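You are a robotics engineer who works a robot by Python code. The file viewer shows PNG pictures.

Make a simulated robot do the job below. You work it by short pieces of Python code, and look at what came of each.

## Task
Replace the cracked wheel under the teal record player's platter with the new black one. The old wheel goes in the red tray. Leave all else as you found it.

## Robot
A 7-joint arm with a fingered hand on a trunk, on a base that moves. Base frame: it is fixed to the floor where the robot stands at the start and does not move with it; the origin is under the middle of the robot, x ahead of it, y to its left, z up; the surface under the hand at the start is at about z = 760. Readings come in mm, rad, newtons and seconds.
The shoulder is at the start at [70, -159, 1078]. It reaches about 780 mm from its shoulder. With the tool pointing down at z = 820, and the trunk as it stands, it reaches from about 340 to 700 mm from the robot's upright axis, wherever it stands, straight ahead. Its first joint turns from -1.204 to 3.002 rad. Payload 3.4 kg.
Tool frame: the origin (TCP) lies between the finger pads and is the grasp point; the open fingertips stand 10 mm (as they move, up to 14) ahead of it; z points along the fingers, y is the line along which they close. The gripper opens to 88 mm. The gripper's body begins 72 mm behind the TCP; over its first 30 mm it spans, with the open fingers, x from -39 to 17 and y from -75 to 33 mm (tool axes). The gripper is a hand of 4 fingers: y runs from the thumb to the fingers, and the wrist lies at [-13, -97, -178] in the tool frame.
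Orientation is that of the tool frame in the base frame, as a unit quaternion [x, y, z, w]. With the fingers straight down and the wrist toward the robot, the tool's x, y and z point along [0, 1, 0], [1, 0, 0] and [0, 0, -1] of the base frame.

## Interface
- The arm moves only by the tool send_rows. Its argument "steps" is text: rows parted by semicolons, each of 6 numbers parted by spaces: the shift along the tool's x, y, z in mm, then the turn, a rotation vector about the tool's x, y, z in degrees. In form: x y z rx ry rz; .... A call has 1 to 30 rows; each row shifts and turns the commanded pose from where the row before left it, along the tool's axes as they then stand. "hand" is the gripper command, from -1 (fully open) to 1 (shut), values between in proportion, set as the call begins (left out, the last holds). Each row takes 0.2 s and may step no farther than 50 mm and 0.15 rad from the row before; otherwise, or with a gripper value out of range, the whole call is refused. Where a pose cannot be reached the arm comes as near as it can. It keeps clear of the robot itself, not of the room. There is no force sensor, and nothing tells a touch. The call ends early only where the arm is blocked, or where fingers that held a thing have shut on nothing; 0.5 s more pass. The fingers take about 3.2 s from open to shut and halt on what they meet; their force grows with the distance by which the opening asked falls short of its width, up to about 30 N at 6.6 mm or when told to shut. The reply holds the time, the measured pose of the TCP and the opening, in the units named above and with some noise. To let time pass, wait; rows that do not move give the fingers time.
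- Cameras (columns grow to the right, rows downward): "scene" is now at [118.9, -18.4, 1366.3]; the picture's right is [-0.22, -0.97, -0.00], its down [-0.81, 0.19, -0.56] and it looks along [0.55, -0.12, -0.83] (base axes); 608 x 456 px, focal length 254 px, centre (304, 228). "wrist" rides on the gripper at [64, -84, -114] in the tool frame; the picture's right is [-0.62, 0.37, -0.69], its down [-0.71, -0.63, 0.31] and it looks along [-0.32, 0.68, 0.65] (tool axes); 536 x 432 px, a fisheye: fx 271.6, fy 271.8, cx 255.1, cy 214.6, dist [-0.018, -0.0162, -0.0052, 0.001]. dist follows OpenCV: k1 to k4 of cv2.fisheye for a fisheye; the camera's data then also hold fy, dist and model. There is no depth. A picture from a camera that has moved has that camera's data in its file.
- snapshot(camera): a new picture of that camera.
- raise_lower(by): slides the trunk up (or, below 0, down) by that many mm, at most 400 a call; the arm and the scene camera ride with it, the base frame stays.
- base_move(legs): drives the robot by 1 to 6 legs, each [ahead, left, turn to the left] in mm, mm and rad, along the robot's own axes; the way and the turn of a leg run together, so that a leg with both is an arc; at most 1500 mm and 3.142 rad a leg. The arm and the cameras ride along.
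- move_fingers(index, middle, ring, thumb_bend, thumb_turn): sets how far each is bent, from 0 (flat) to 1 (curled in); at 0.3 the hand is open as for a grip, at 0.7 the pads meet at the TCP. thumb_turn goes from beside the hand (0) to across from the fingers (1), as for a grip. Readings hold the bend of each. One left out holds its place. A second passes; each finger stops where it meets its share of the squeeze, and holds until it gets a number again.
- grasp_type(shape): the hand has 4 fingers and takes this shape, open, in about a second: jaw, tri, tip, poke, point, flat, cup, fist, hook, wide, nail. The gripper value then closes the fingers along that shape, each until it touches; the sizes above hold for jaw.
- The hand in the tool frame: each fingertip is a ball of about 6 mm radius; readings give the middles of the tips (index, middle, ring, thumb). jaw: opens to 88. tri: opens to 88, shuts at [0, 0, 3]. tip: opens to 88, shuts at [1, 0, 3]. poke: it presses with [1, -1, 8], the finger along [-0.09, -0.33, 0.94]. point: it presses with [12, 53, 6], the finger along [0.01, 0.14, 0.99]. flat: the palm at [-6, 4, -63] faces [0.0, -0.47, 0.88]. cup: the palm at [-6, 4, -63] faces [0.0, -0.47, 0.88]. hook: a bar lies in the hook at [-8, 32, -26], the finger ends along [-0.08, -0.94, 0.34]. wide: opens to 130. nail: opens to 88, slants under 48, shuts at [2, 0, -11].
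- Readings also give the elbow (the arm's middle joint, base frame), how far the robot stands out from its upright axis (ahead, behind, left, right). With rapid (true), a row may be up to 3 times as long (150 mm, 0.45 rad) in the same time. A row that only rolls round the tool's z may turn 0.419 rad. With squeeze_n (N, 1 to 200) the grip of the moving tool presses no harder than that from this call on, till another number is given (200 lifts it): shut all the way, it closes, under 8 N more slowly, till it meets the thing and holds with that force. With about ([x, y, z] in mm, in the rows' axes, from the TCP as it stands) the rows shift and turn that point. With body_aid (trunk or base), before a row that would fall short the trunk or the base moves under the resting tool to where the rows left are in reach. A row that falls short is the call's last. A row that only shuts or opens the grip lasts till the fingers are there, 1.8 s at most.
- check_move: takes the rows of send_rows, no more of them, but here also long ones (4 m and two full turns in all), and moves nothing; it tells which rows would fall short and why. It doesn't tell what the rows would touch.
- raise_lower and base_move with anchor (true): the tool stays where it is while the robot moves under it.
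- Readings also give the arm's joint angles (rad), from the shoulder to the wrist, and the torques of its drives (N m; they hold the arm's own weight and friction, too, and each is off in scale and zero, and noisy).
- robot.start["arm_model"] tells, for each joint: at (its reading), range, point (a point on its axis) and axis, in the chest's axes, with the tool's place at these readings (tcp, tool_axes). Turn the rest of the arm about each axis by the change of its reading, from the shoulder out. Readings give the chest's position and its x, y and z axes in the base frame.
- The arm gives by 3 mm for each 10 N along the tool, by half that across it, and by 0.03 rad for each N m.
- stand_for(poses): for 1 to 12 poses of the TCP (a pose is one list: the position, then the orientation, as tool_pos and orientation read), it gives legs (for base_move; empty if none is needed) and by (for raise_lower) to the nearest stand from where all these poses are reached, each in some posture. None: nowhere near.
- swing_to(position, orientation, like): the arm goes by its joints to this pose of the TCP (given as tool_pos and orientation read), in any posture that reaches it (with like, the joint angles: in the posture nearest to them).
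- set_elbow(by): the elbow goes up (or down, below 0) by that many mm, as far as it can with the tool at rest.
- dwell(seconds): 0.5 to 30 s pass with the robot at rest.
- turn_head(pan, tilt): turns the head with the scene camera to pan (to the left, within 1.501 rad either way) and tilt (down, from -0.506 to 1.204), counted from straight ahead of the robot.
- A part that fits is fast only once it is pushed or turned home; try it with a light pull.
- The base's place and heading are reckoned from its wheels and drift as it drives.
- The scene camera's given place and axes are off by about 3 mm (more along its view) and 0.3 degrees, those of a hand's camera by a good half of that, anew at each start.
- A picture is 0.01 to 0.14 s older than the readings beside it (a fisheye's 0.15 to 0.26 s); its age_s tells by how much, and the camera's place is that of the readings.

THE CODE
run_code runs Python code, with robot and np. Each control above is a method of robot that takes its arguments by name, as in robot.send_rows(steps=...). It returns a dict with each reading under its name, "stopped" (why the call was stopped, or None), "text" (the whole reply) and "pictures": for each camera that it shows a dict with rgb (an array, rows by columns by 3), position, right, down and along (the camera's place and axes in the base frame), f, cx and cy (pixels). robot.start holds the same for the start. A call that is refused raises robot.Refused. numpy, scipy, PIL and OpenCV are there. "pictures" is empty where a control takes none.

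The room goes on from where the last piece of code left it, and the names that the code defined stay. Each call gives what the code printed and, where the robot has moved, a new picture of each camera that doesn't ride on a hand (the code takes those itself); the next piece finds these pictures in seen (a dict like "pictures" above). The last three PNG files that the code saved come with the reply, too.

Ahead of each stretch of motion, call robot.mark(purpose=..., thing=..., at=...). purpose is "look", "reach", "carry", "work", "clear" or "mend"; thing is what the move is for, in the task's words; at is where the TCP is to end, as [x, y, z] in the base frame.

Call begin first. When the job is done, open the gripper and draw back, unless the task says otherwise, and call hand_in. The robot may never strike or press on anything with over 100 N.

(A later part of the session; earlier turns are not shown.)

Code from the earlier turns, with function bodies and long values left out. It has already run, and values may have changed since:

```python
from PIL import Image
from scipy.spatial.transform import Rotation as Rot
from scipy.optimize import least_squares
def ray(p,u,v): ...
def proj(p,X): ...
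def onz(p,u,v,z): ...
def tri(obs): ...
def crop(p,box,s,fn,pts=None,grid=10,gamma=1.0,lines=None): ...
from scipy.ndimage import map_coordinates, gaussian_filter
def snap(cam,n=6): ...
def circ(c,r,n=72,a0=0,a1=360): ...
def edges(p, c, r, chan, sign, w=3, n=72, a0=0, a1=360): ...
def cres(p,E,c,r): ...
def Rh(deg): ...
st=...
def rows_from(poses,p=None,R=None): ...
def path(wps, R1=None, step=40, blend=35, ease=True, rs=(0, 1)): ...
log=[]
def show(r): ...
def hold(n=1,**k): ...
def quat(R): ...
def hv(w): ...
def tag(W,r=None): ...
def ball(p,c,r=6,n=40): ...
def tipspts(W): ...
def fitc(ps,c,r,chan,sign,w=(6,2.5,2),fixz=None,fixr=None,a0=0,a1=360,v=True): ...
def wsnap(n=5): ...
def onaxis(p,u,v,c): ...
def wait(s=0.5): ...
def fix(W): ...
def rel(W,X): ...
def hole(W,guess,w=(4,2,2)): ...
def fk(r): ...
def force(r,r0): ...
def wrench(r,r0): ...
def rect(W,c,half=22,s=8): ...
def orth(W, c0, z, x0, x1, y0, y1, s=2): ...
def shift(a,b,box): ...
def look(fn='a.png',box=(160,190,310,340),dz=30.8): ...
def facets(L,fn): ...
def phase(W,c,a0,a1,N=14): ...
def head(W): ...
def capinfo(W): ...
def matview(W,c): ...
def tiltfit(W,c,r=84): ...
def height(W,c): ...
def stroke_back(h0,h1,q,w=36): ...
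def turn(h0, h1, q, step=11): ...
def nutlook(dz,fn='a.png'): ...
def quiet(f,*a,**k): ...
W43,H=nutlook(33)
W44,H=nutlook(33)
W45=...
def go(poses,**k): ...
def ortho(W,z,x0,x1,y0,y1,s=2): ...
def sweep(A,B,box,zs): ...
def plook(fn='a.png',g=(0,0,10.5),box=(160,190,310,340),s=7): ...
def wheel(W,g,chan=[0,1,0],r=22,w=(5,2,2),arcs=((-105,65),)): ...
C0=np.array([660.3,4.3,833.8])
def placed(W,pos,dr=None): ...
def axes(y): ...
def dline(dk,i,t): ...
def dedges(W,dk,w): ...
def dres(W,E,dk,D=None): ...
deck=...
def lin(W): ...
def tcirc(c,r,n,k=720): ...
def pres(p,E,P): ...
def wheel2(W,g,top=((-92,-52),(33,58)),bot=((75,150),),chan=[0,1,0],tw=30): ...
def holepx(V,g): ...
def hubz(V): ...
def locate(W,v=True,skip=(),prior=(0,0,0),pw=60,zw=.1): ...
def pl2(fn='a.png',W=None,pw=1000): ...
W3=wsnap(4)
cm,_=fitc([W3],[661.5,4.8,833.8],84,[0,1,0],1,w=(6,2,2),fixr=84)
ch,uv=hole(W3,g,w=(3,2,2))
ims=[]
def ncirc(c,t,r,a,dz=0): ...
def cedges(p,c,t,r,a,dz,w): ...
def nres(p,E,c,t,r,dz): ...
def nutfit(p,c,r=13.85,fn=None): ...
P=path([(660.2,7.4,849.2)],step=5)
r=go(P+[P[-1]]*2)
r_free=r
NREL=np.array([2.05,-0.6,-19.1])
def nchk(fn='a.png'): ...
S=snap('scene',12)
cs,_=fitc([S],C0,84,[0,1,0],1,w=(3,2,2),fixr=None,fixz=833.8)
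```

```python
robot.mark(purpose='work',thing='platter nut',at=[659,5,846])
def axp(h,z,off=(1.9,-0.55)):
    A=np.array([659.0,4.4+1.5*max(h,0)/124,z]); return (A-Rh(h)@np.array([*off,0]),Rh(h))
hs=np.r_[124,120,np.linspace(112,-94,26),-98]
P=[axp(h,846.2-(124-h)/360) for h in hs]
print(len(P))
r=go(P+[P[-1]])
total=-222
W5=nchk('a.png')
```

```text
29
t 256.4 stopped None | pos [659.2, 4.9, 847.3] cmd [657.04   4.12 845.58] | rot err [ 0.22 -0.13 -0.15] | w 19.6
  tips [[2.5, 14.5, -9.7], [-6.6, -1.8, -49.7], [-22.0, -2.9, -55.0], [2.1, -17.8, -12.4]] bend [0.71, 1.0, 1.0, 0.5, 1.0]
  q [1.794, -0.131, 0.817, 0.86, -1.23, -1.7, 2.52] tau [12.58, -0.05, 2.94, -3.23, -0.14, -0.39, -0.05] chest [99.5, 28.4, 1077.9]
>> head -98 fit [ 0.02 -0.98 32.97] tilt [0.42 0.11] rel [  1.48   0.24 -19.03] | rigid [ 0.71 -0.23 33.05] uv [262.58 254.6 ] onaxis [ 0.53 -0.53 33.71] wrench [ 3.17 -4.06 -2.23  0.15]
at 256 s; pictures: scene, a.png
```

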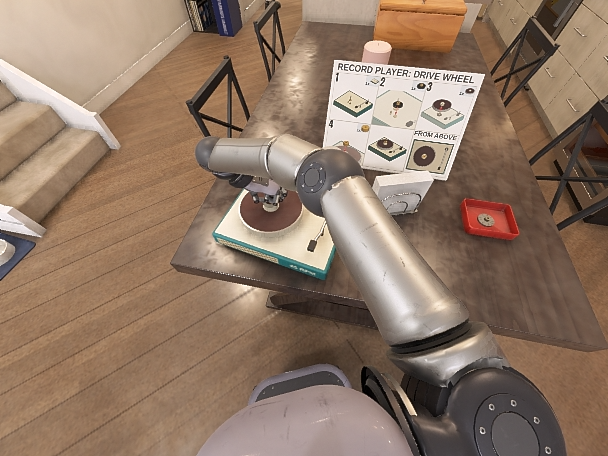

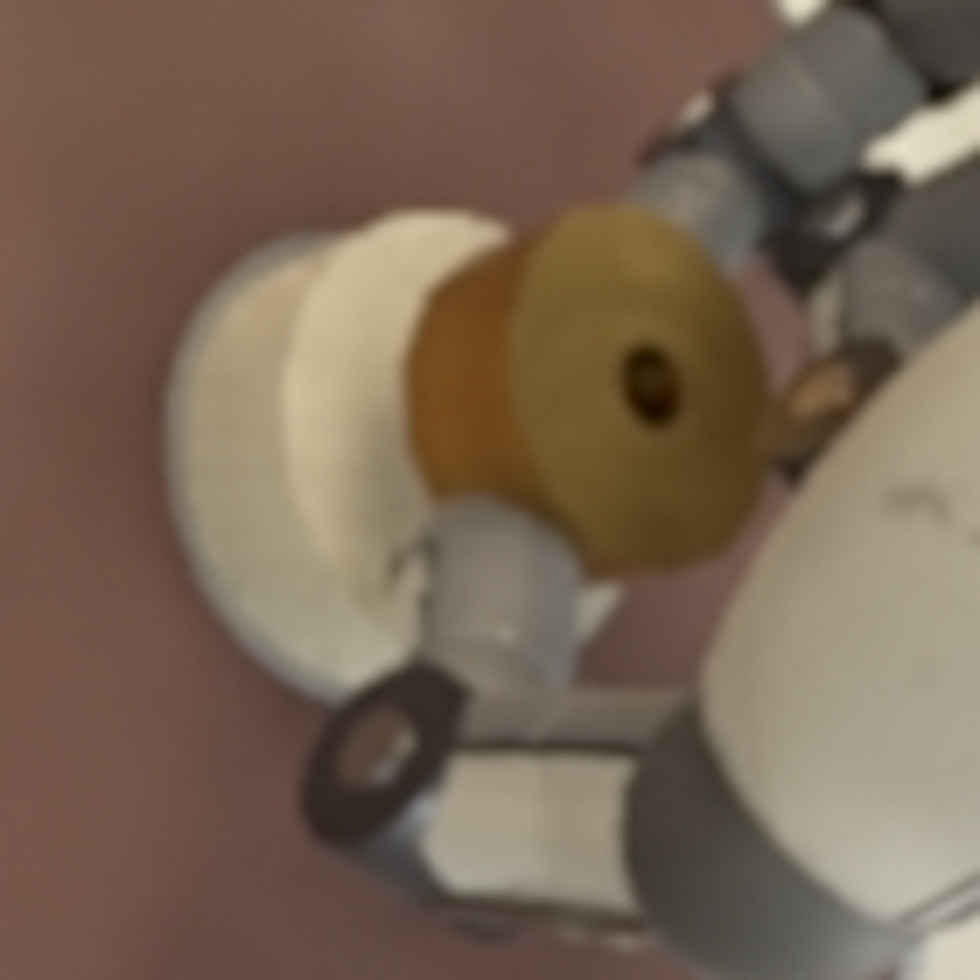

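```python
_=nutlook(34)
qA=np.array([659.4,5.6,848.2])
r=stroke_back(-98,124,qA,36)
W6,H=nutlook(34)
```

```text
>> head -98 mat [660.6    5.37 833.37] rel [ 1.33 -0.61 13.93] height [21.29 33.67 21.54 33.91] total -222
t 261.4 stopped None | pos [660.7, 6.8, 850.0] cmd [659.4   5.6 848.2] | rot err [ 0.25 -0.04 -0.39] | w 36.8
  tips [[1.1, 24.2, -9.8], [-7.0, -2.7, -39.3], [-20.7, -6.1, -46.2], [0.8, -25.3, -11.1]] bend [0.62, 0.93, 0.95, 0.41, 1.0]
  q [1.55, 0.218, 1.368, 0.654, -0.777, -1.55, -1.785] tau [14.88, -1.29, 3.85, -1.0, 0.23, -0.27, -0.05] chest [100.4, 27.6, 1075.5]
>> head 124 mat [661.16   5.97 834.06] rel [ 0.15 -1.01 15.94] height [22.28 34.09 22.37 34.01] total -222
at 261 s; pictures: scene, a.png
```

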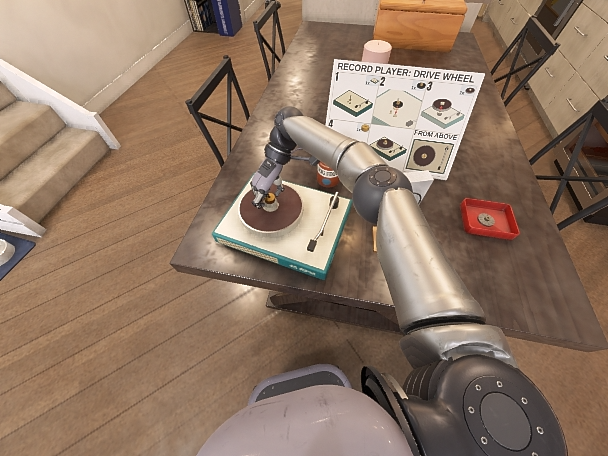

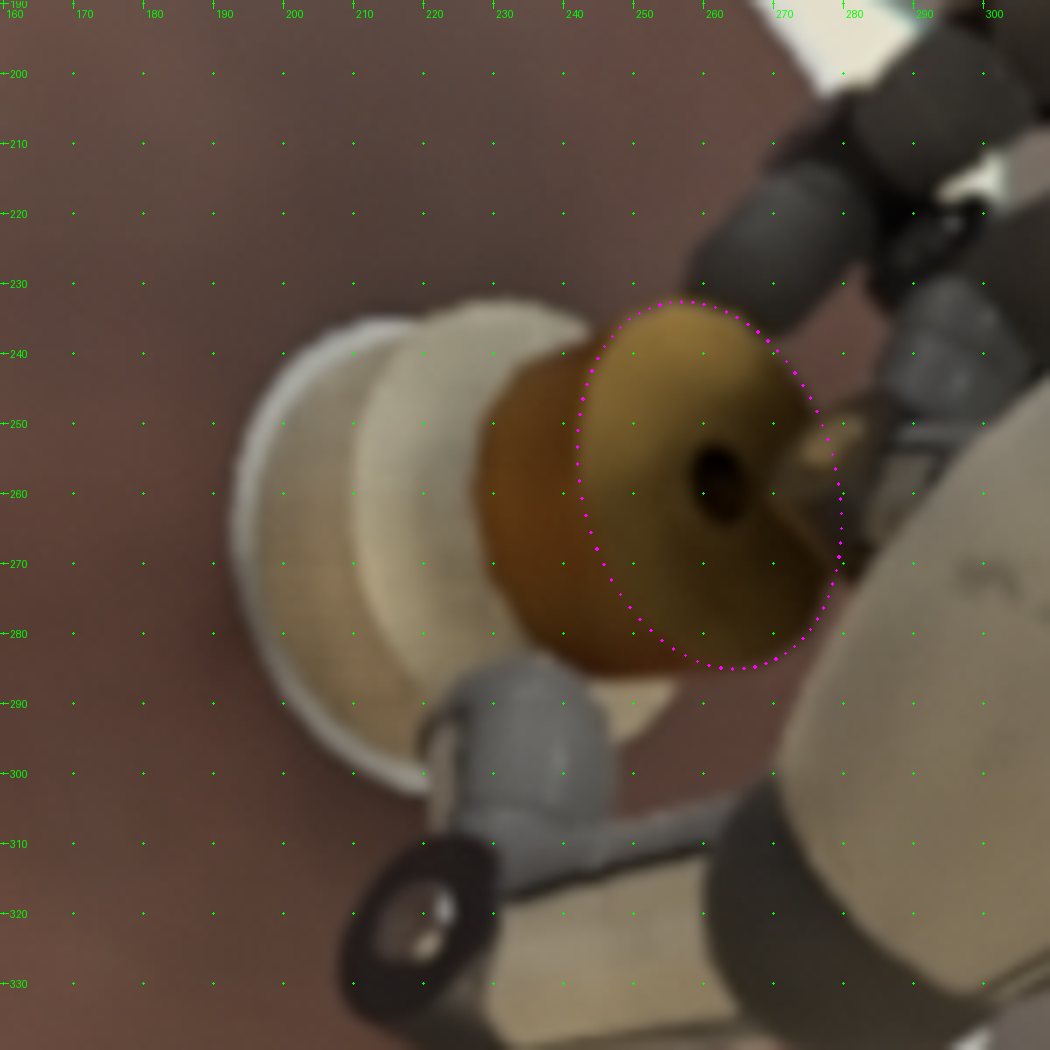

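```python
def cw(h1,z):
    global total
    q=np.array([659.2,5.1,z])
    r=quiet(go,[(st['p'],st['R'])]*3+turn(124,h1,q,step=12)+[(q,Rh(h1))],hand=1); total-=124-h1
    print('   tips',r['fingertips'][0],r['fingertips'][3]); return r
z=848.2
for i in range(2):
    z-=0.6
    cw(-98,z); W7,H=nutlook(34.1+(total+222)/360,'b.png')
    quiet(stroke_back,-98,124,[659.6,5.5,z],36); W6,H=nutlook(34.1+(total+222)/360)
    if abs(H[3]-(34.1+(total+222)/360))>.5: break
```

```text
t 267.4 None [660.8, 5.3, 848.6] w 19.8 [14.18, -1.46, 3.5, -3.72, -0.03, -0.12, 0.03]
   tips [1.6, 16.0, -9.9] [1.3, -16.9, -10.9]
>> head -98 mat [659.72   5.7  833.51] rel [-1.07 -0.18 15.09] height [20.81 33.06 20.81 33.16] total -444
  t 272.7 None [660.4, 7.0, 849.5] w 35.7 [14.57, -1.31, 4.44, -1.08, 0.39, -0.25, -0.05]
>> head 124 mat [660.67   7.01 834.23] rel [-0.18 -0.18 15.27] height [21.56 33.35 21.52 33.36] total -444
  t 278.7 None [659.5, 6.1, 848.3] w 19.8 [13.24, -1.01, 3.13, -3.75, -0.02, 0.02, 0.0]
   tips [1.6, 16.1, -9.8] [0.9, -17.0, -11.9]
>> head -98 mat [658.81   6.49 833.67] rel [-0.78 -0.22 14.63] height [20.24 32.51 20.22 32.57] total -666
  t 283.8 None [661.0, 6.8, 848.8] w 35.0 [14.77, -1.44, 3.68, -0.98, 0.3, -0.26, -0.04]
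>> head 123 mat [661.3    6.16 834.11] rel [ 0.11 -0.79 14.69] height [21.09 32.88 20.99 32.64] total -666
at 284 s; pictures: scene, b.png, a.png
```

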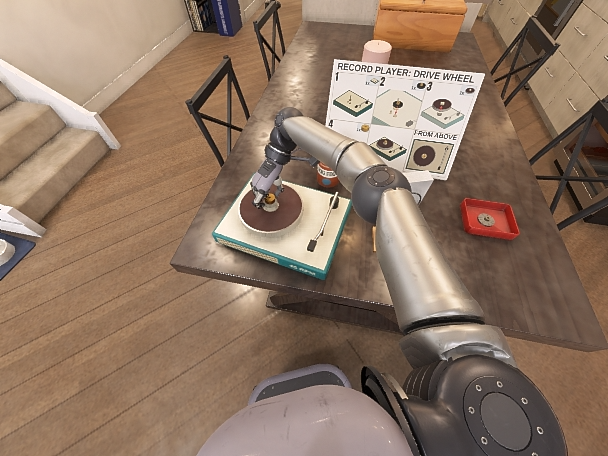

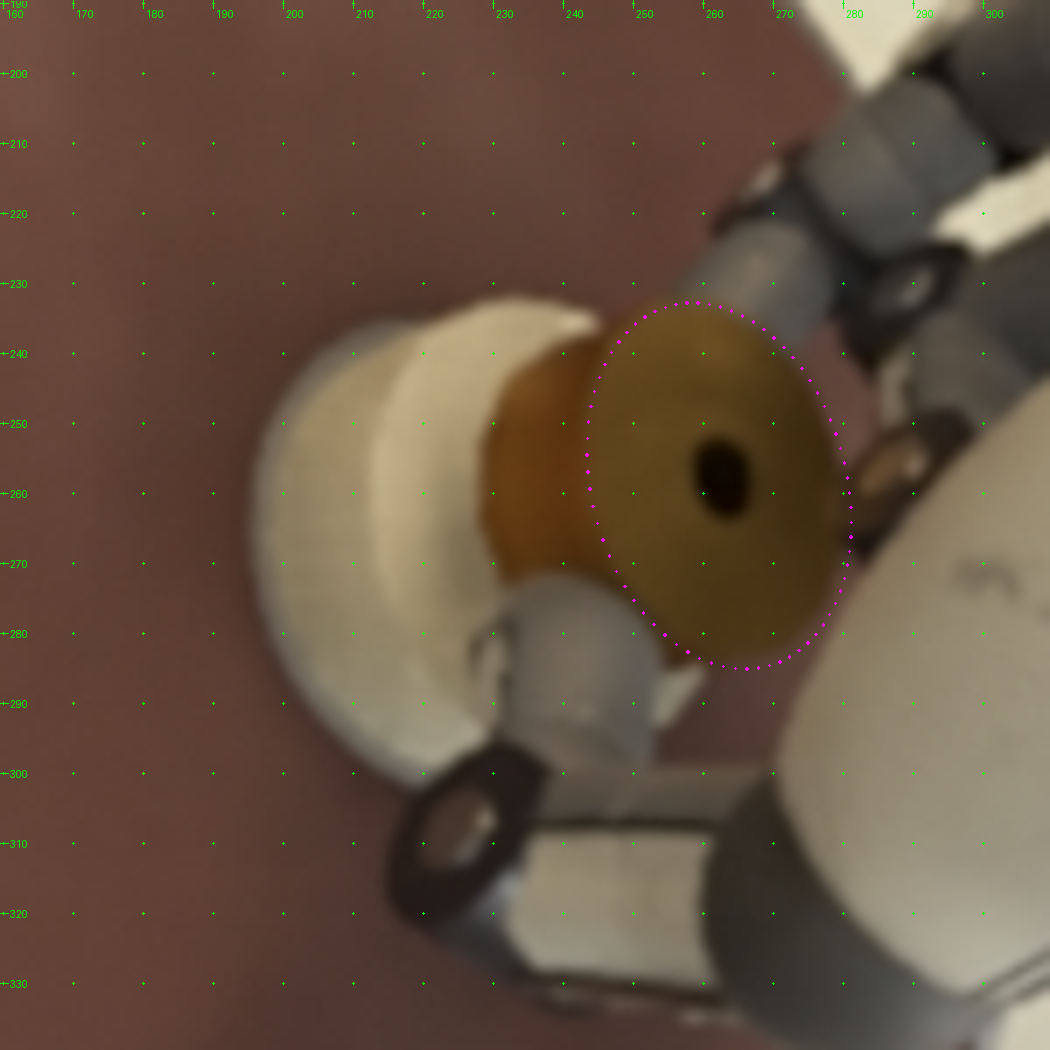

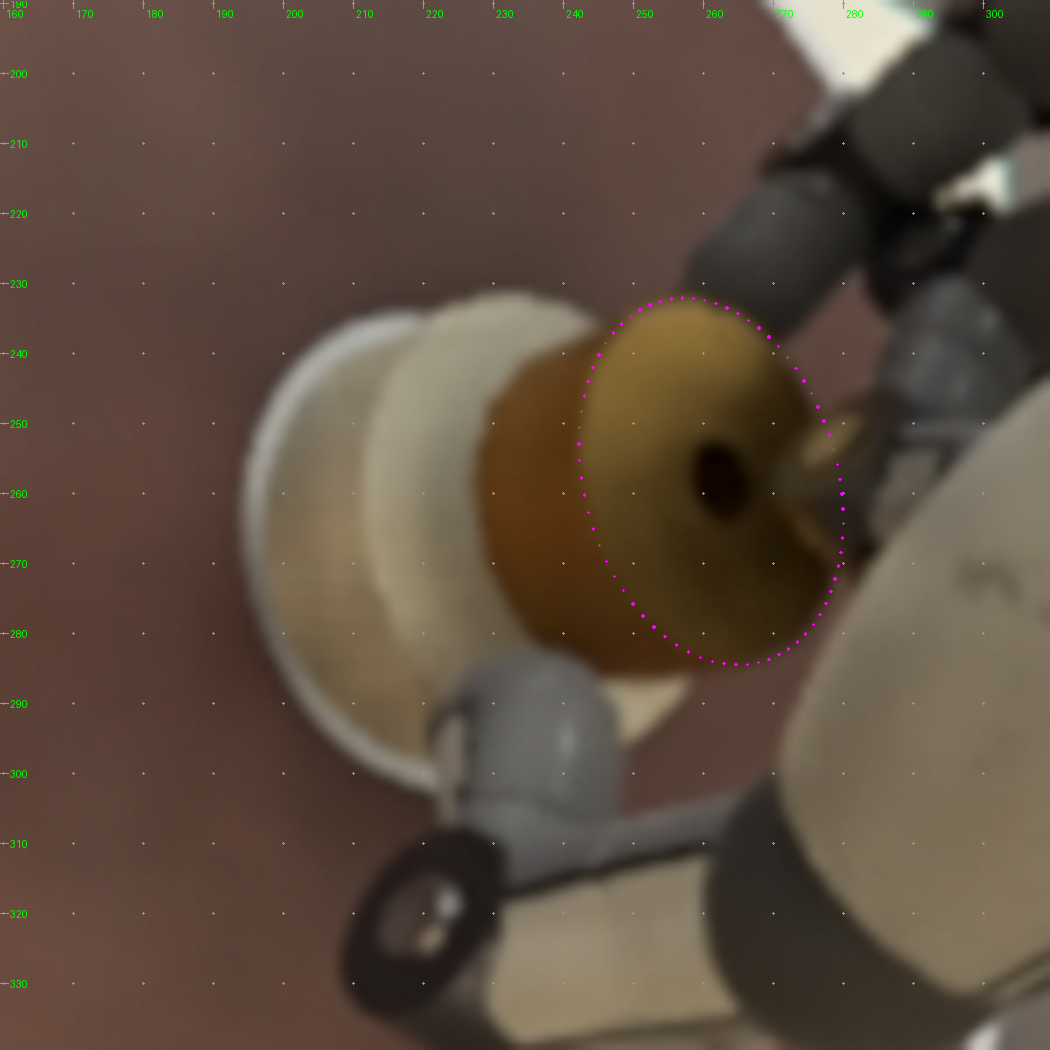

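```python
for i in range(3):
    z-=0.55
    e=lambda: 32.7+(total+666)/360
    cw(-98,z); W7,H=nutlook(e(),'b.png')
    if abs(H[3]-e())>.4 or abs(st['r']['fingertips'][0][0]-st['r']['fingertips'][3][0])>3: break
    quiet(stroke_back,-98,124,[659.6,5.5,z],36); W6,H=nutlook(e())
```

```text
t 290.1 None [661.3, 5.1, 848.7] w 19.3 [14.19, -0.63, 2.74, -4.68, -0.43, 0.13, 0.0]
   tips [2.8, 16.1, -10.2] [1.9, -17.7, -10.8]
>> head -98 mat [661.19   5.43 834.62] rel [-0.23 -0.28 14.08] height [19.69 31.93 19.69 32.13] total -888
  t 295.2 None [661.6, 5.3, 847.7] w 36.8 [15.48, -0.39, 3.82, -0.73, 0.3, -0.11, 0.05]
>> head 123 mat [661.55   4.45 833.44] rel [ 0.51 -0.78 14.26] height [20.58 32.16 20.48 32.05] total -888
  t 301.2 None [660.7, 6.4, 847.8] w 20.4 [13.2, -0.85, 2.97, -3.96, -0.04, -0.02, 0.04]
   tips [1.5, 15.1, -10.8] [0.9, -18.0, -10.5]
>> head -98 mat [660.29   6.6  834.54] rel [-0.51 -0.09 13.25] height [19.25 31.3  19.15 31.44] total -1110
  t 306.3 None [660.1, 6.1, 848.9] w 36.4 [15.07, -1.35, 3.96, -0.89, 0.24, -0.26, -0.05]
>> head 123 mat [660.33   5.27 835.38] rel [ 0.33 -0.87 13.51] height [19.9  31.78 19.81 31.52] total -1110
  t 312.7 None [658.9, 4.4, 846.0] w 20.0 [14.35, 0.22, 1.85, -5.16, -0.58, 0.07, 0.02]
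   tips [1.6, 15.9, -10.6] [3.4, -17.1, -12.4]
>> head -99 mat [658.95   4.52 833.65] rel [ 0.01 -0.07 12.35] height [18.35 30.68 18.45 30.89] total -1332
  t 317.8 None [660.6, 4.6, 847.6] w 36.3 [14.63, -1.17, 3.9, -1.21, 0.27, -0.26, -0.03]
>> head 123 mat [661.02   3.95 834.36] rel [ 0.02 -0.88 13.24] height [19.27 30.87 19.27 30.9 ] total -1332
at 318 s; pictures: scene, b.png, a.png
```

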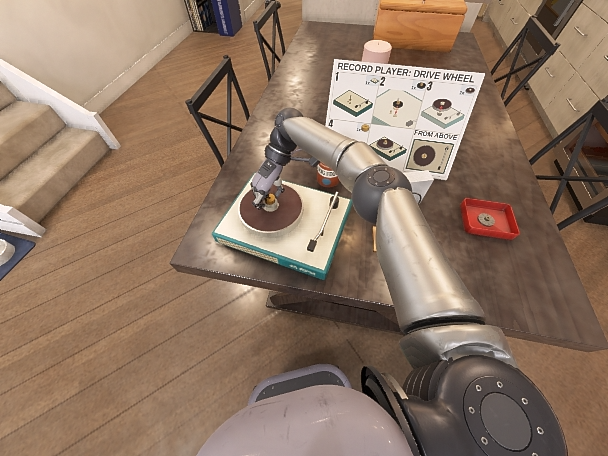

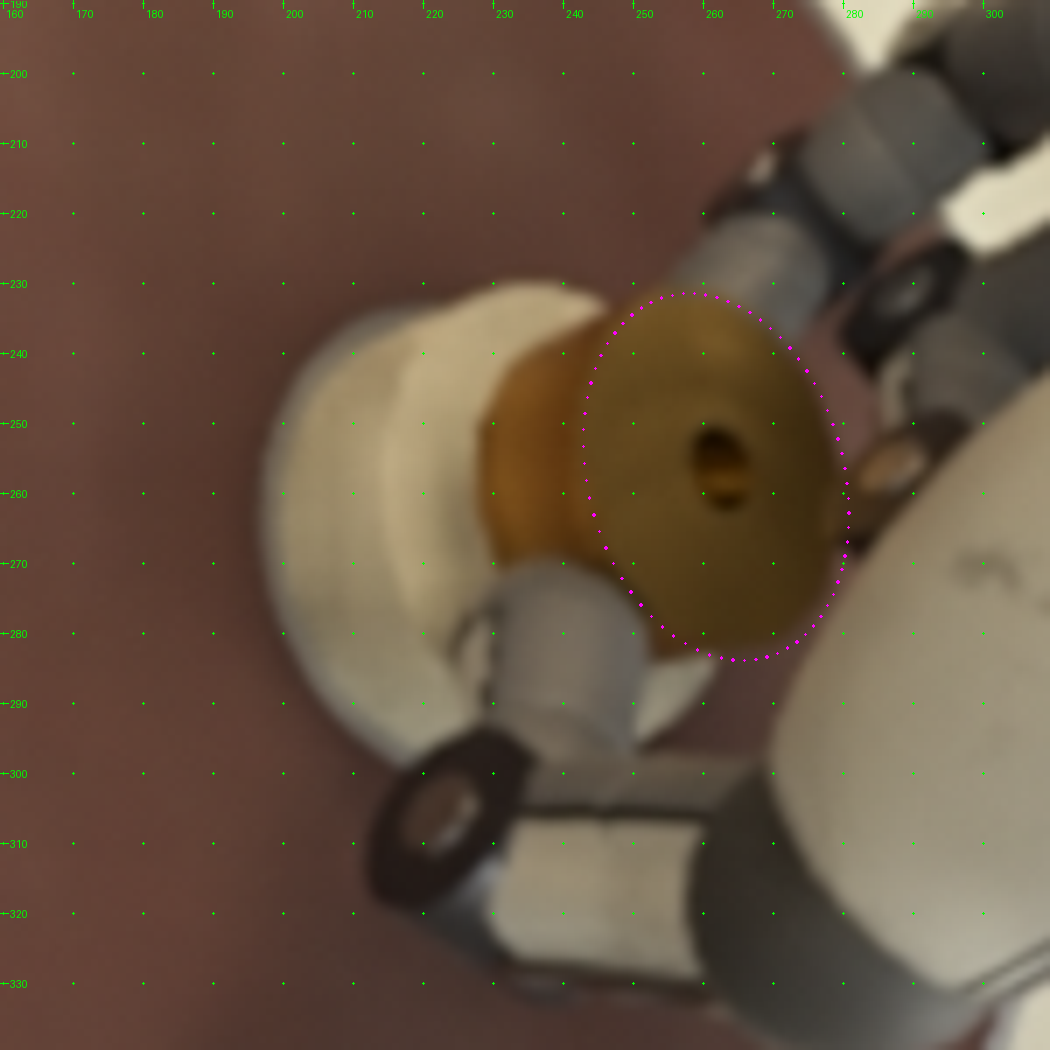

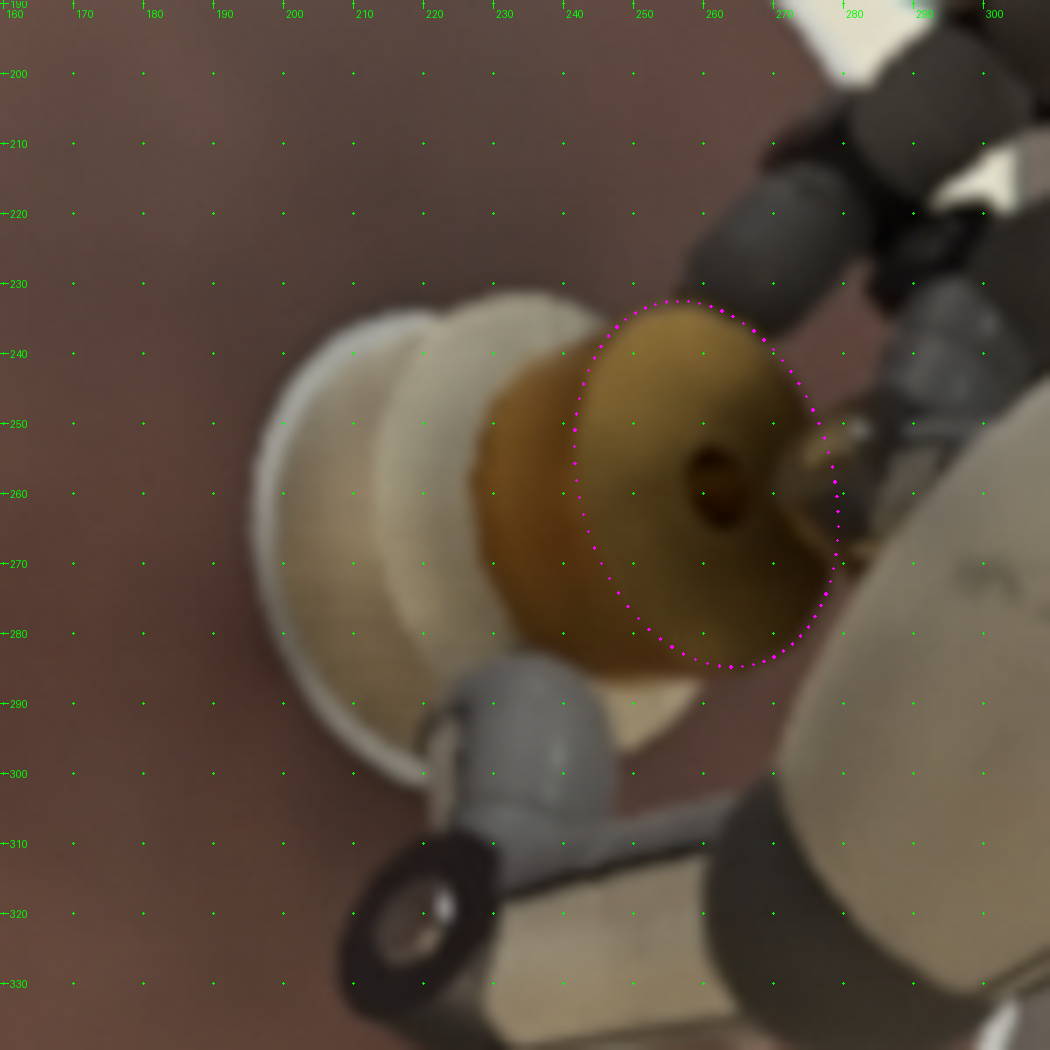

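```python
z-=0.3; q=np.array([659.3,5.3,z])
def roll(h0,h1,q,step=8):
    n=int(np.ceil(abs(h1-h0)/step)); return [(q,Rh(a)) for a in np.linspace(h0,h1,n+1)[1:]]
r=quiet(go,[(st['p'],st['R'])]*4+turn(124,24,q,step=11),hand=1,squeeze_n=17); total-=100; h=24
while True:
    t=r['fingertips']; d=t[0][0]-t[3][0]; print(h,total,'deflection',round(d,1),t[0],t[3])
    if abs(d)>3.5 or h<=-96: break
    r=quiet(go,roll(h,h-40,q)); h-=40; total-=40
W8,H=nutlook(30.5)
```

```text
t 322.4 None [660.2, 7.0, 845.9] w 18.0 [12.85, -0.57, 2.9, -2.94, -0.14, -0.34, 0.04]
24 -1432 deflection 2.3 [3.8, 13.5, -10.5] [1.5, -16.4, -11.9]
  t 324.0 None [663.0, 11.5, 845.3] w 15.9 [11.31, 2.07, -0.39, -1.37, 0.32, -1.94, -0.2]
-16 -1472 deflection -1.3 [4.1, 11.3, -11.3] [5.4, -14.2, -13.7]
  t 325.7 None [663.7, 7.8, 846.7] w 0.1 [12.2, 1.03, 1.79, -1.15, 0.81, -2.13, -0.15]
-56 -1512 deflection 0.6 [3.3, 1.6, -10.8] [2.7, -7.0, -12.8]
  t 327.3 None [664.1, 5.5, 846.9] w 0.1 [11.6, -1.06, 2.82, -1.59, 1.08, -2.2, -0.12]
-96 -1552 deflection -0.2 [3.3, 1.6, -10.8] [3.5, -5.3, -12.2]
>> head -96 mat [658.88   4.4  836.25] rel [-5.14  1.7  10.61] height [19.62 30.4  17.51 29.26] total -1552
at 327 s; pictures: scene, a.png
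```

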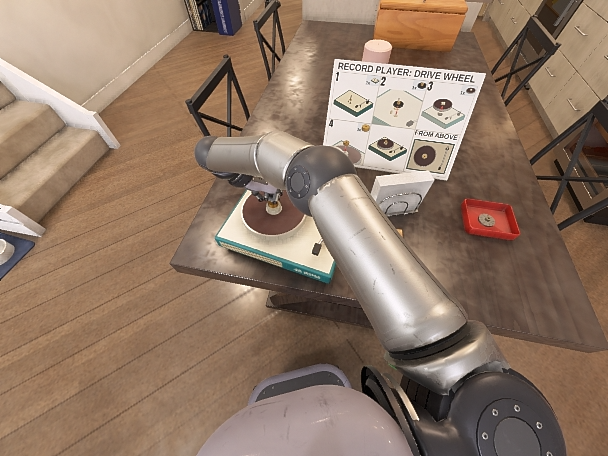

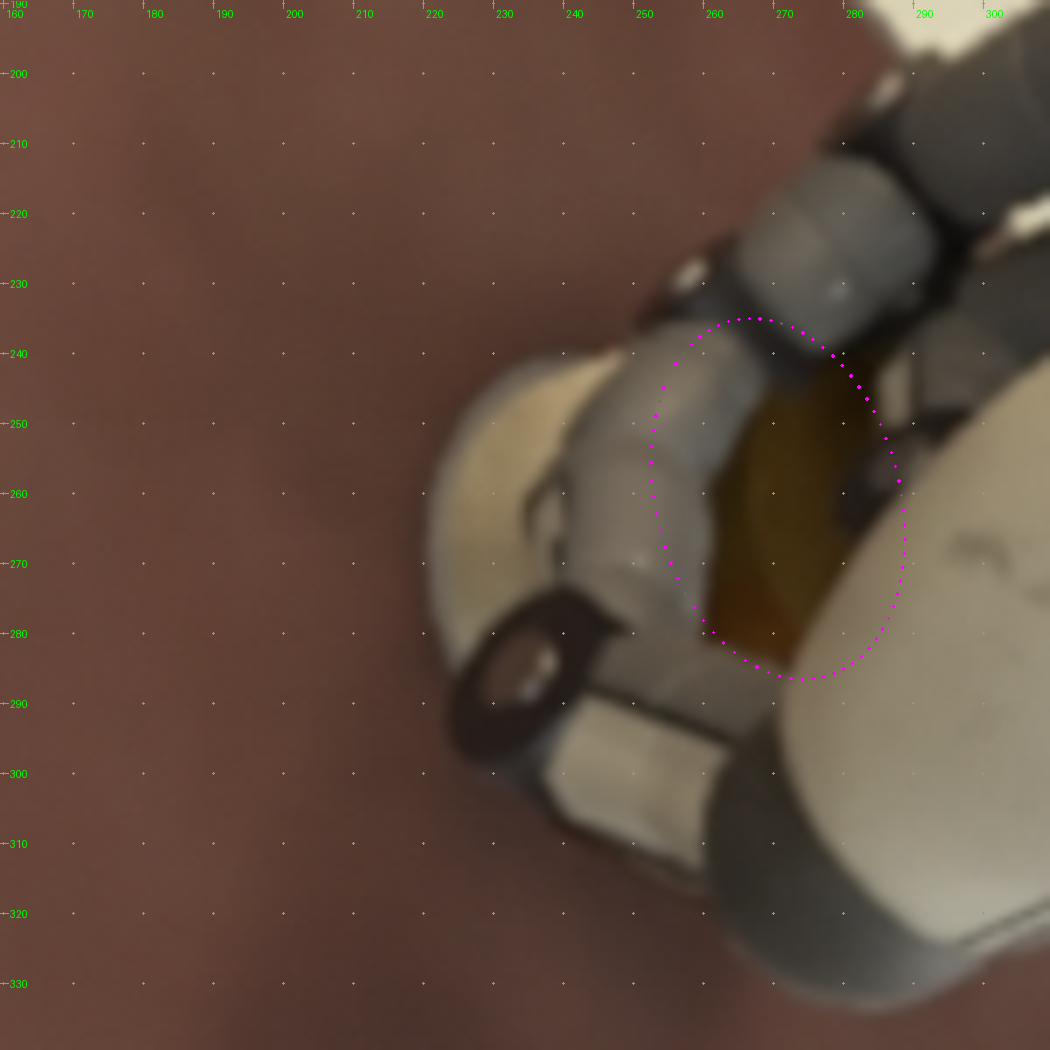

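```python
S=snap('scene',8)
print(deck if not isinstance(deck,dict) else deck.keys())
crop(S,(190,150,370,300),6,'b.png',grid=10)
crop(W8,(0,0,536,432),2,'a.png',grid=0)
```

```text
[ 809.22   -0.59 -117.31  117.4  -193.1   112.29]
at 327 s; pictures: b.png, a.png
```

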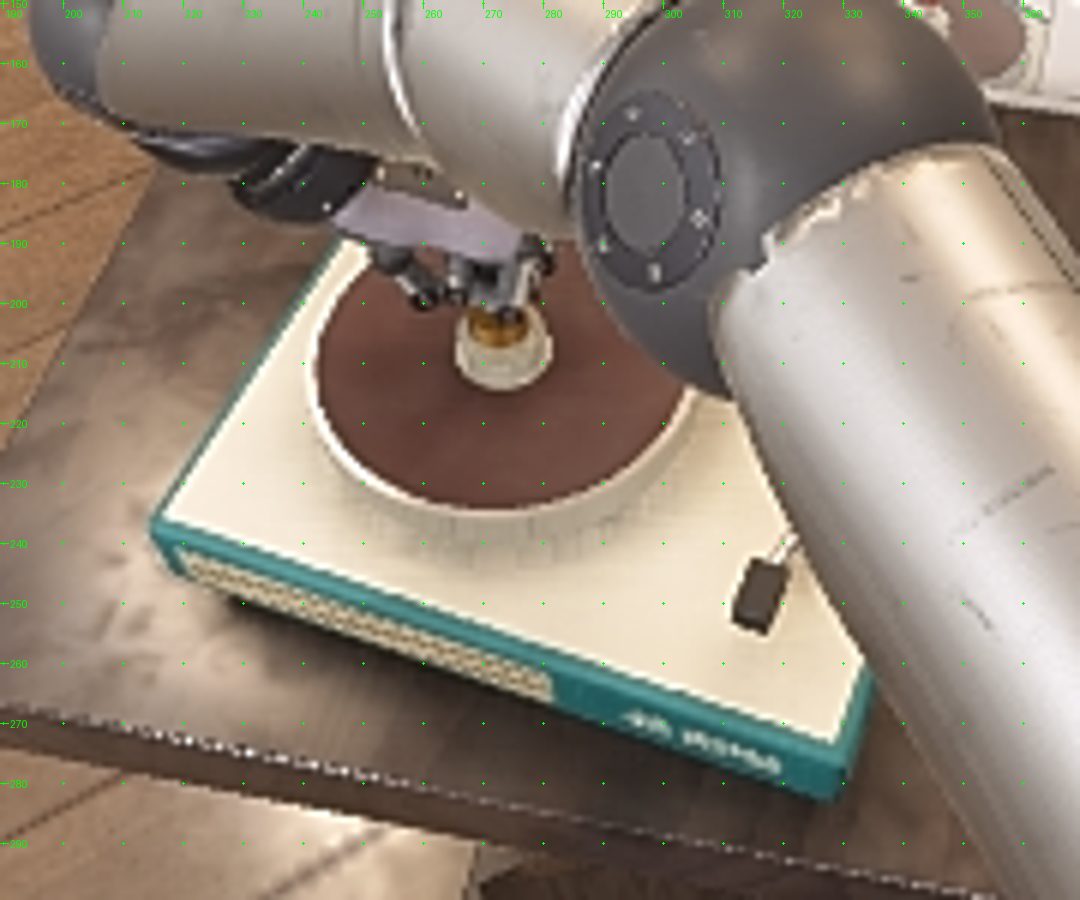

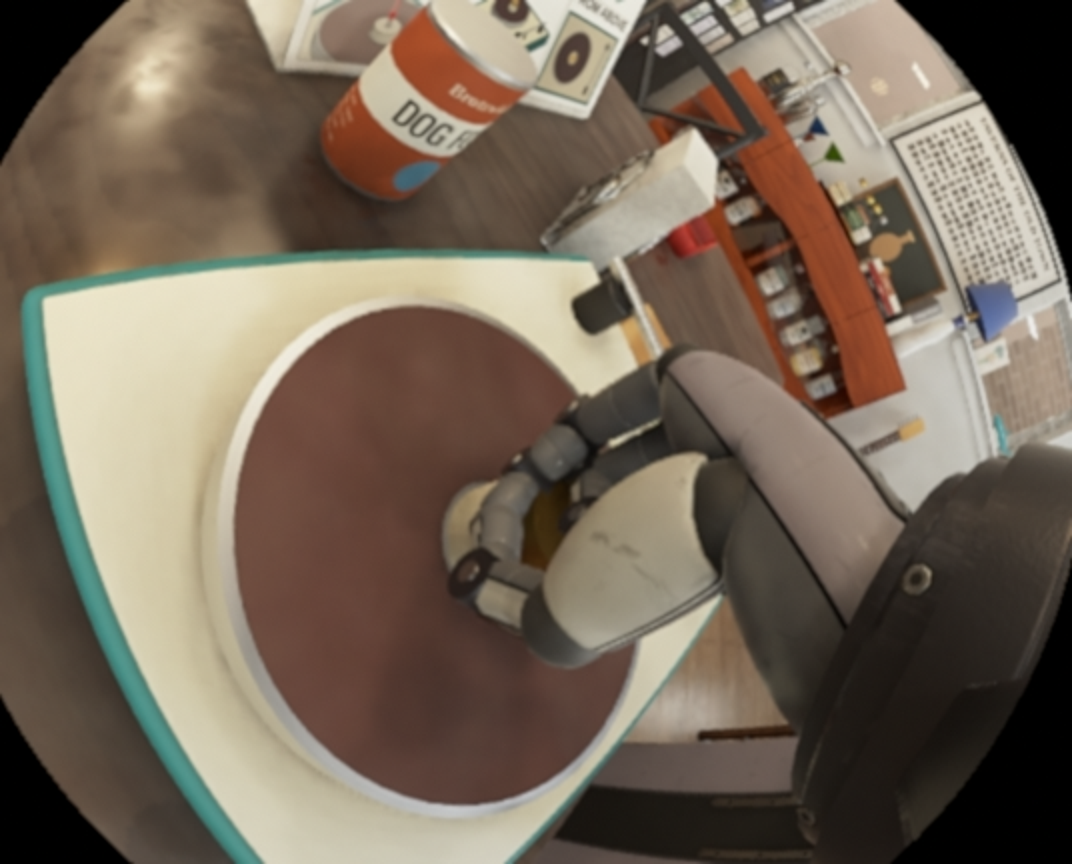

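```python
robot.mark(purpose='mend',thing='platter nut',at=list(st['p']))
r=hold(3,hand=hv(42))
W9=wsnap(5); cm,_=fitc([W9],[654,0,833.8],84,[0,1,0],1,w=(14,6,2,2),fixr=84); W9['mat']=cm
print(rel(W9,cm),tiltfit(W9,cm)[:2])
S=snap('scene',8); cs,_=fitc([S],[654,0,833.8],84,[0,1,0],1,w=(4,2,2),fixz=833.8,a0=70,a1=260)
crop(W9,(190,190,330,330),7,'a.png',grid=0,gamma=.7,pts=np.r_[proj(W9,circ(cm+[0,0,30.5],13.9)),proj(W9,circ(cm+[0,0,18.5],13.9))])
```

```text
t 328.8 stopped None | pos [660.0, 6.8, 846.3] cmd [659.3    5.3  845.05] | rot err [ 0.23 -0.01 -0.65] | w 42.3
  tips [[-0.6, 27.4, -11.1], [-6.7, -2.8, -40.4], [-21.1, -5.6, -47.1], [0.0, -27.8, -11.4]] bend [0.58, 0.93, 0.95, 0.38, 1.0]
  q [1.852, -0.201, 0.635, 0.857, -1.054, -1.613, 2.464] tau [14.16, 0.46, 2.38, -3.63, -0.33, -0.35, -0.02] chest [101.6, 28.6, 1077.5]
fit [647.7   -0.58 834.02] 84 med res 0.15 72
[-11.38   8.81  12.22] (array([647.64,  -0.58, 834.02]), array([0.15, 0.29]))
fit [648.13  -3.02 833.8 ] 82.93 med res 0.1 67
at 329 s; pictures: scene, a.png
```

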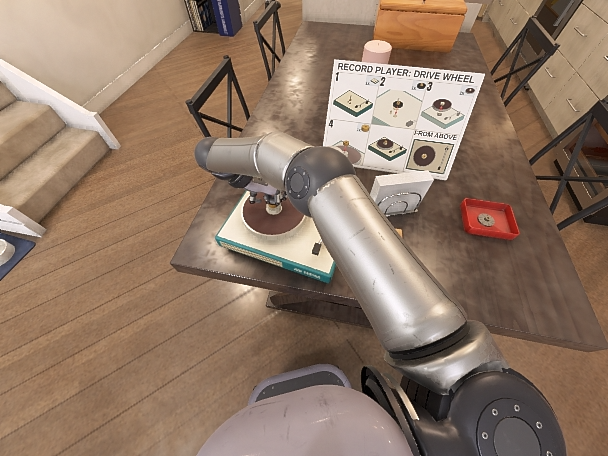

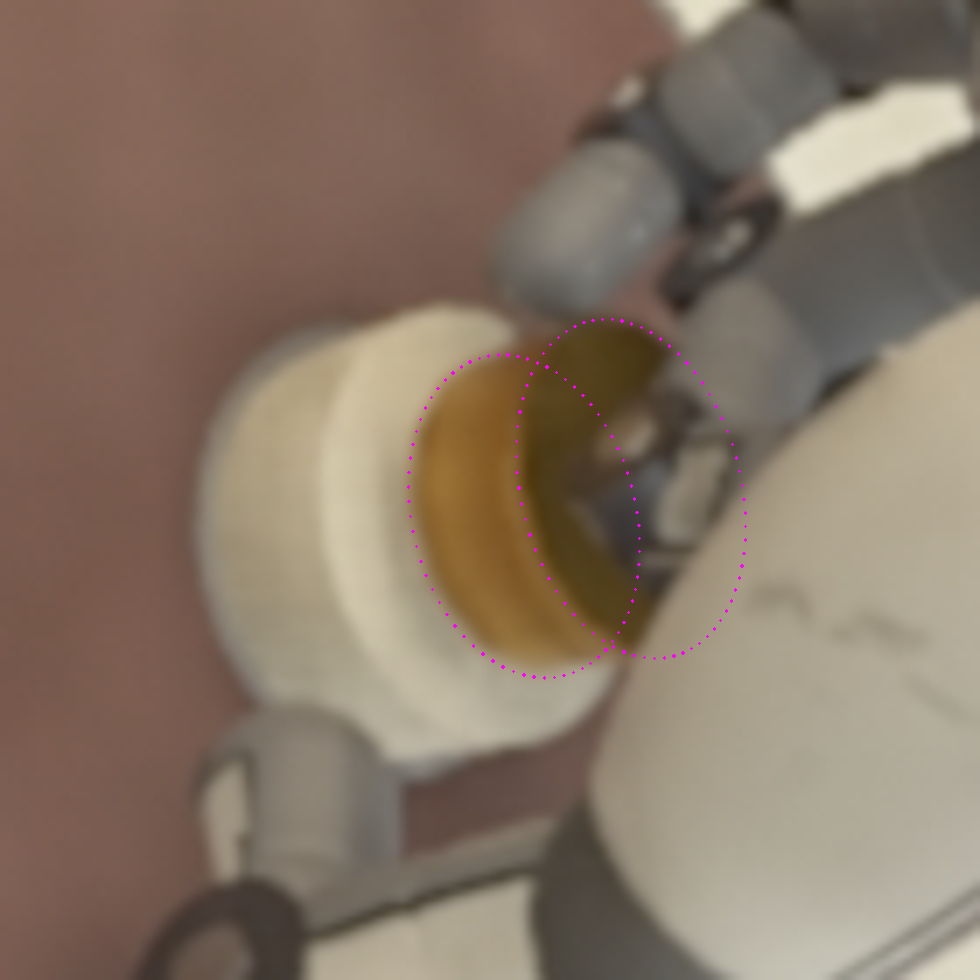

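```python
for k,v in list(globals().items()):
    if isinstance(v,dict) and 'rgb' in v and 'mat' in v and 'tR' in v and k[0]=='W':
        try:
            vv=dict(v); vv['dz']=v.get('dz',30.6)
            print(k,round(head(v)),'rel',rel(v,v['mat']),'H',height(vv,v['mat']),'tips',v['tips'][0],v['tips'][3])
        except Exception as e: print(k,'err')
for p,R_,r in log:
    if 30<r['time_s']<100 or r['time_s']>315: print(r['time_s'],r.get('shape'),p.round(1),round(np.degrees(np.arctan2(R_[1,1],R_[0,1]))),r['width'],r['fingertips'][0],r['fingertips'][3],r['joint torques'][4:])
```

```text
4  4.5] [  0.8 -15.3   2.4]
W19 67 rel [ 4.11  0.04 30.  ] H [19.19 31.25 18.77 30.71] tips [ 5.7 16.4  4.1] [ -0.8 -16.7   2.5]
W20 67 rel [ 4.11  0.18 29.99] H [19.09 31.12 18.73 30.73] tips [ 5.7 16.4  4.1] [ -0.8 -16.7   2.5]
W21 -45 rel [ 0.98 -0.6  25.43] H [18.77 30.82 18.62 30.63] tips [ 6.7 24.8  3.1] [  1.  -25.6   3.5]
W22 -45 rel [ 0.04 -0.12 25.8 ] H [18.7  30.81 18.59 30.45] tips [ 8.1 16.6  3.4] [  0.5 -17.3   2.8]
W23 -30 rel [-0.2   0.26 27.05] H [19.12 30.84 18.75 30.52] tips [ 7.2 14.6  2.9] [  1.4 -16.7   3.1]
W24 -10 rel [-1.1   0.28 31.01] H [19.11 30.93 18.75 30.78] tips [ 7.9 13.7  2.4] [  0.2 -16.5   3.4]
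W25 55 rel [-0.65 -0.   31.74] H [19.53 31.29 19.15 30.93] tips [ 7.9 13.7  2.4] [  1.4 -16.7   3.5]
W26 0 rel [ 0.18  0.15 29.23] H [19.34 31.15 19.24 31.1 ] tips [ 0.8 23.5 -9.9] [  1.4 -24.7 -12.1]
W27 0 rel [ 0.5  -0.41 14.64] H [19.21 31.15 19.14 31.17] tips [  1.1  20.6 -10.1] [  0.8 -22.1 -11.4]
W28 0 rel [ 0.04 -0.01 12.17] H [19.17 31.13 19.09 31.11] tips [  1.1  20.6 -10.1] [  0.8 -22.1 -11.4]
W29 0 rel [ 0.58  0.02 10.41] H [19.21 31.13 19.04 31.01] tips [  2.1  15.6 -11.2] [  1.6 -17.7 -12.6]
W30 0 rel [ 0.64 -0.24  8.8 ] H [19.13 31.15 18.98 31.09] tips [  2.1  15.1 -11.3] [  1.6 -17.7 -12.6]
W31 0 rel [ 0.6  -0.57  8.17] H [19.32 31.19 19.16 31.12] tips [  3.   15.3 -12.1] [  1.6 -15.7 -12.9]
W32 0 rel [ 0.73 -0.08 10.32] H [19.19 31.19 19.23 31.14] tips [  3.5  15.4 -10.2] [  1.7 -17.4 -10.4]
W33 0 rel [ 1.01 -0.5  15.36] H [19.35 31.31 19.34 31.31] tips [ 1.8 15.1 -9.7] [  1.7 -17.5 -10.7]
W34 0 rel [ 0.84 -0.35 15.73] H [19.41 31.02 19.24 31.19] tips [ 1.8 15.1 -9.7] [  1.7 -17.5 -10.7]
W35 0 rel [ 0.98 -0.26 15.5 ] H [19.36 30.73 19.41 31.26] tips [ 1.8 15.1 -9.7] [  1.7 -17.5 -10.7]
W36 0 rel [ 0.54 -0.6  14.16] H [19.14 31.08 19.03 31.1 ] tips [ 1.8 15.1 -9.7] [  1.8 -16.8 -11.3]
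W37 64 rel [-0.65  0.1  12.95] H [19.26 31.26 19.19 31.09] tips [  2.4  15.8 -10.1] [  0.9 -17.6 -11.1]
W38 -46 rel [ 0.83  0.13 12.17] H [19.25 31.29 19.28 31.19] tips [  1.3  24.2 -10.7] [  0.5 -25.2 -11.3]
W39 65 rel [ 0.45  0.31 13.35] H [19.68 31.64 19.51 31.49] tips [ 2.2 16.3 -9.8] [  2.1 -16.7 -10.7]
W40 66 rel [ 0.81 -0.26 15.25] H [20.36 32.34 20.29 32.2 ] tips [  2.2  15.9 -10. ] [  2.2 -19.1 -11.3]
W41 66 rel [-0.95  1.49 17.12] H [20.33 32.4  20.18 32.22] tips [ 0.5 29.6 -9.5] [  0.2 -29.3 -11.5]
W42 -92 rel [-1.03  0.27 13.84] H [20.17 32.02 20.21 32.32] tips [  1.6  25.7 -11.9] [  0.7 -24.3 -11.8]
W43 118 rel [-1.3   0.09 18.12] H [21.04 32.77 20.96 32.77] tips [ 1.6 16.9 -9.6] [  2.1 -18.3 -10.7]
W44 124 rel [-1.25  0.1  18.67] H [20.82 32.93 20.79 32.8 ] tips [ 1.6 16.9 -9.6] [  2.1 -18.3 -10.7]
W45 124 rel [-0.56  0.1  20.87] H [24.81 37.81 24.76 37.73] tips [ 1.7 15.9 -9.8] [  1.8 -16.7 -12.5]
W51 0 rel [-0.63 -1.06 47.48] H [20.03 31.65 19.73 31.47] tips [ 7.5 49.3  2. ] [  0.9 -49.2   2.1]
W52 0 rel [-0.11 -0.27 10.37] H [19.72 32.17 19.56 31.97] tips [ 7.  29.5  3.2] [  0.2 -30.7   2.7]
W53 0 rel [-0.44 -0.38 10.03] H [19.97 32.18 19.8  31.99] tips [ 8.4 20.2  3. ] [ -0.4 -21.5   1.9]
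W54 0 rel [-0.48 -0.31 10.62] H [20.24 32.86 19.98 32.57] tips [ 7.1 19.7  3.2] [  1.2 -22.8   3.3]
W55 0 rel [-1.42 -0.42 10.7 ] H [20.1  32.27 19.75 31.82] tips [ 7.1 19.7  3.2] [ -0.6 -21.4   2.4]
W56 0 rel [-1.58 -0.46 10.51] H [19.99 31.89 19.85 31.66] tips [ 7.1 19.7  3.2] [ -0.6 -21.4   2.4]
W57 0 rel [-1.18 -0.47 10.48] H [20.05 32.64 19.92 32.43] tips [ 7.1 19.7  3.2] [ -0.2 -22.4   3.4]
W58 0 rel [-1.12 -0.43 10.16] H [20.02 31.93 19.76 31.63] tips [ 7.1 19.7  3.2] [ -0.2 -22.4   3.4]
W59 0 rel [-3.85  3.19 21.21] H [18.09 31.44 17.86 31.19] tips [ 6.7 21.7  2.9] [  0.2 -17.5   1.9]
W78 -30 rel [ 0.12 -0.67 42.22] H [18.67 31.06 18.68 30.76] tips [ 7.4 33.   3.4] [  0.1 -34.    3.1]
W79 -30 rel [-1.3  -0.53 10.63] H [19.7  31.95 19.48 31.65] tips [ 6.9 18.6  3.9] [ -0.8 -22.7   3.3]
30.9 tri [661.6   2.2 861.5] 42 14.0 [8.2, 15.5, 4.4] [0.7, -15.8, 1.6] [0.82, -0.08, 0.1]
32.6 tri [662.2   3.4 865. ] 69 13.1 [7.1, 16.4, 4.5] [0.8, -15.3, 2.4] [0.87, -0.81, 0.15]
33.7 tri [662.6   3.2 872. ] 67 13.6 [5.7, 16.4, 4.1] [-0.8, -16.7, 2.5] [1.66, -0.04, 0.25]
34.7 tri [662.6   3.2 872. ] 67 13.7 [5.7, 16.4, 4.1] [-0.8, -16.7, 2.5] [1.68, 0.09, 0.27]
35.4 tri [661.    3.6 862.5] 67 14.4 [5.7, 16.4, 4.1] [0.1, -16.4, 1.5] [1.0, -1.26, 0.22]
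36.8 tri [661.    3.6 862.5] 67 37.6 [6.7, 24.8, 3.1] [1.0, -25.6, 3.5] [0.31, 0.05, -0.04]
40.5 tri [659.4   3.  858.3] -45 37.6 [6.7, 24.8, 3.1] [1.0, -25.6, 3.5] [-0.39, -0.16, 0.04]
41.6 tri [659.8   3.9 859.3] -45 20.3 [8.1, 16.6, 3.4] [0.5, -17.3, 2.8] [-0.43, -0.08, 0.03]
42.8 tri [659.8   3.9 865.3] -30 18.1 [7.2, 14.6, 2.9] [1.4, -16.7, 3.1] [-1.37, 0.08, -0.01]
43.6 tri [659.7   4.  868.3] -20 15.5 [7.9, 13.7, 2.4] [0.2, -16.5, 3.4] [-1.62, 0.37, 0.04]
44.4 tri [659.7   4.  871.3] -10 15.2 [7.9, 13.7, 2.4] [0.2, -16.5, 3.4] [-1.62, 0.32, 0.01]
47.1 tri [660.8   3.9 867.3] 55 15.3 [7.9, 13.7, 2.4] [1.4, -16.7, 3.5] [-0.18, 1.87, -0.19]
47.6 tri [660.8   3.9 863.5] 55 15.2 [7.9, 13.7, 2.4] [-0.4, -17.2, 3.3] [-0.53, 1.71, -0.26]
50.9 nail [660.    4.2 862. ] 0 36.6 [0.8, 23.5, -9.9] [1.4, -24.7, -12.1] [-0.22, 0.07, 0.04]
51.4 nail [660.    4.2 862. ] 0 36.6 [0.8, 23.5, -9.9] [1.4, -24.7, -12.1] [-0.28, 0.17, -0.05]
52.7 nail [660.6   3.3 846.5] 0 30.7 [1.1, 20.6, -10.1] [0.8, -22.1, -11.4] [-0.35, 0.21, 0.06]
53.4 nail [660.7   3.1 844. ] 0 30.2 [1.1, 20.6, -10.1] [0.8, -22.1, -11.4] [-0.17, -0.11, 0.03]
55.0 nail [660.7   3.1 843.2] 0 20.0 [2.1, 15.6, -11.2] [1.6, -17.7, -12.6] [-0.12, -0.17, -0.06]
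56.5 nail [660.9   3.1 836. ] 0 21.4 [2.1, 15.1, -11.3] [1.6, -17.7, -12.6] [0.2, -0.53, -0.13]
57.1 nail [660.9   3.1 831.5] 0 21.4 [2.1, 15.1, -11.3] [1.6, -17.7, -12.6] [0.49, -0.66, -0.09]
57.9 nail [660.9   3.1 831.5] 0 20.4 [3.0, 15.3, -12.1] [1.6, -15.7, -12.9] [0.71, -0.74, -0.22]
59.0 nail [660.7   3.1 850. ] 0 17.7 [3.5, 15.4, -10.2] [1.7, -17.4, -10.4] [-0.73, 0.35, 0.1]
60.0 nail [660.6   3.2 854.5] 0 15.3 [2.6, 15.6, -9.2] [1.7, -17.5, -10.7] [-1.39, 1.12, 0.23]
60.6 nail [660.6   3.2 859. ] 0 15.1 [1.8, 15.1, -9.7] [1.7, -17.5, -10.7] [-1.68, 1.26, 0.14]
61.5 nail [660.5   3.2 864. ] 0 13.9 [1.8, 15.1, -9.7] [1.7, -17.5, -10.7] [-1.71, 2.02, 0.24]
62.0 nail [660.5   3.2 864. ] 0 13.9 [1.8, 15.1, -9.7] [1.7, -17.5, -10.7] [-1.78, 2.12, 0.3]
63.7 nail [660.6   3.2 846. ] 0 16.1 [1.8, 15.1, -9.7] [1.8, -16.8, -11.3] [-0.13, 0.38, 0.0]
65.8 nail [660.6   3.8 846. ] 64 19.4 [2.4, 15.8, -10.1] [0.9, -17.6, -11.1] [0.2, -0.72, -0.05]
69.2 nail [660.6   3.4 844.8] -46 36.3 [1.3, 24.2, -10.7] [0.5, -25.2, -11.3] [-0.08, -0.33, 0.0]
73.4 nail [661.    3.6 847.5] 65 20.0 [2.2, 16.3, -9.8] [2.1, -16.7, -10.7] [0.54, -0.52, -0.01]
76.9 nail [660.5   3.4 845.2] -50 35.0 [0.2, 24.5, -9.9] [0.3, -24.7, -12.0] [-0.36, -0.03, -0.04]
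81.2 nail [661.    3.6 849.4] 66 19.1 [2.0, 15.9, -8.7] [1.9, -17.0, -11.2] [0.71, -0.19, 0.04]
84.8 nail [660.5   3.4 845.6] -50 35.5 [1.4, 23.8, -10.6] [0.1, -24.9, -11.3] [-0.2, -0.2, -0.07]
89.1 nail [661.    3.6 849.8] 66 19.8 [2.2, 15.9, -10.0] [2.2, -19.1, -11.3] [0.49, -0.57, 0.01]
90.5 nail [661.    3.6 849.8] 66 47.4 [0.5, 29.6, -9.5] [0.2, -29.3, -11.5] [0.24, 0.17, -0.01]
93.7 nail [661.    3.6 849.8] 66 44.5 [0.5, 29.6, -9.5] [0.2, -29.3, -11.5] [0.08, 0.28, -0.01]
96.7 nail [660.2   4.6 846.9] -92 38.9 [1.6, 25.7, -11.9] [0.7, -24.3, -11.8] [-0.33, -0.47, -0.03]
317.8 nail [659.6   5.5 845.4] 124 36.3 [0.5, 23.6, -10.2] [1.1, -24.4, -10.8] [0.27, -0.26, -0.03]
322.4 nail [659.3   5.3 845.1] 24 18.0 [3.8, 13.5, -10.5] [1.5, -16.4, -11.9] [-0.14, -0.34, 0.04]
324.0 nail [659.3   5.3 845.1] -16 15.9 [4.1, 11.3, -11.3] [5.4, -14.2, -13.7] [0.32, -1.94, -0.2]
325.7 nail [659.3   5.3 845.1] -56 0.1 [3.3, 1.6, -10.8] [2.7, -7.0, -12.8] [0.81, -2.13, -0.15]
327.3 nail [659.3   5.3 845.1] -96 0.1 [3.3, 1.6, -10.8] [3.5, -5.3, -12.2] [1.08, -2.2, -0.12]
328.8 nail [659.3   5.3 845.1] -96 42.3 [-0.6, 27.4, -11.1] [0.0, -27.8, -11.4] [-0.33, -0.35, -0.02]
at 329 s; pictures: none, as the robot has not moved
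```

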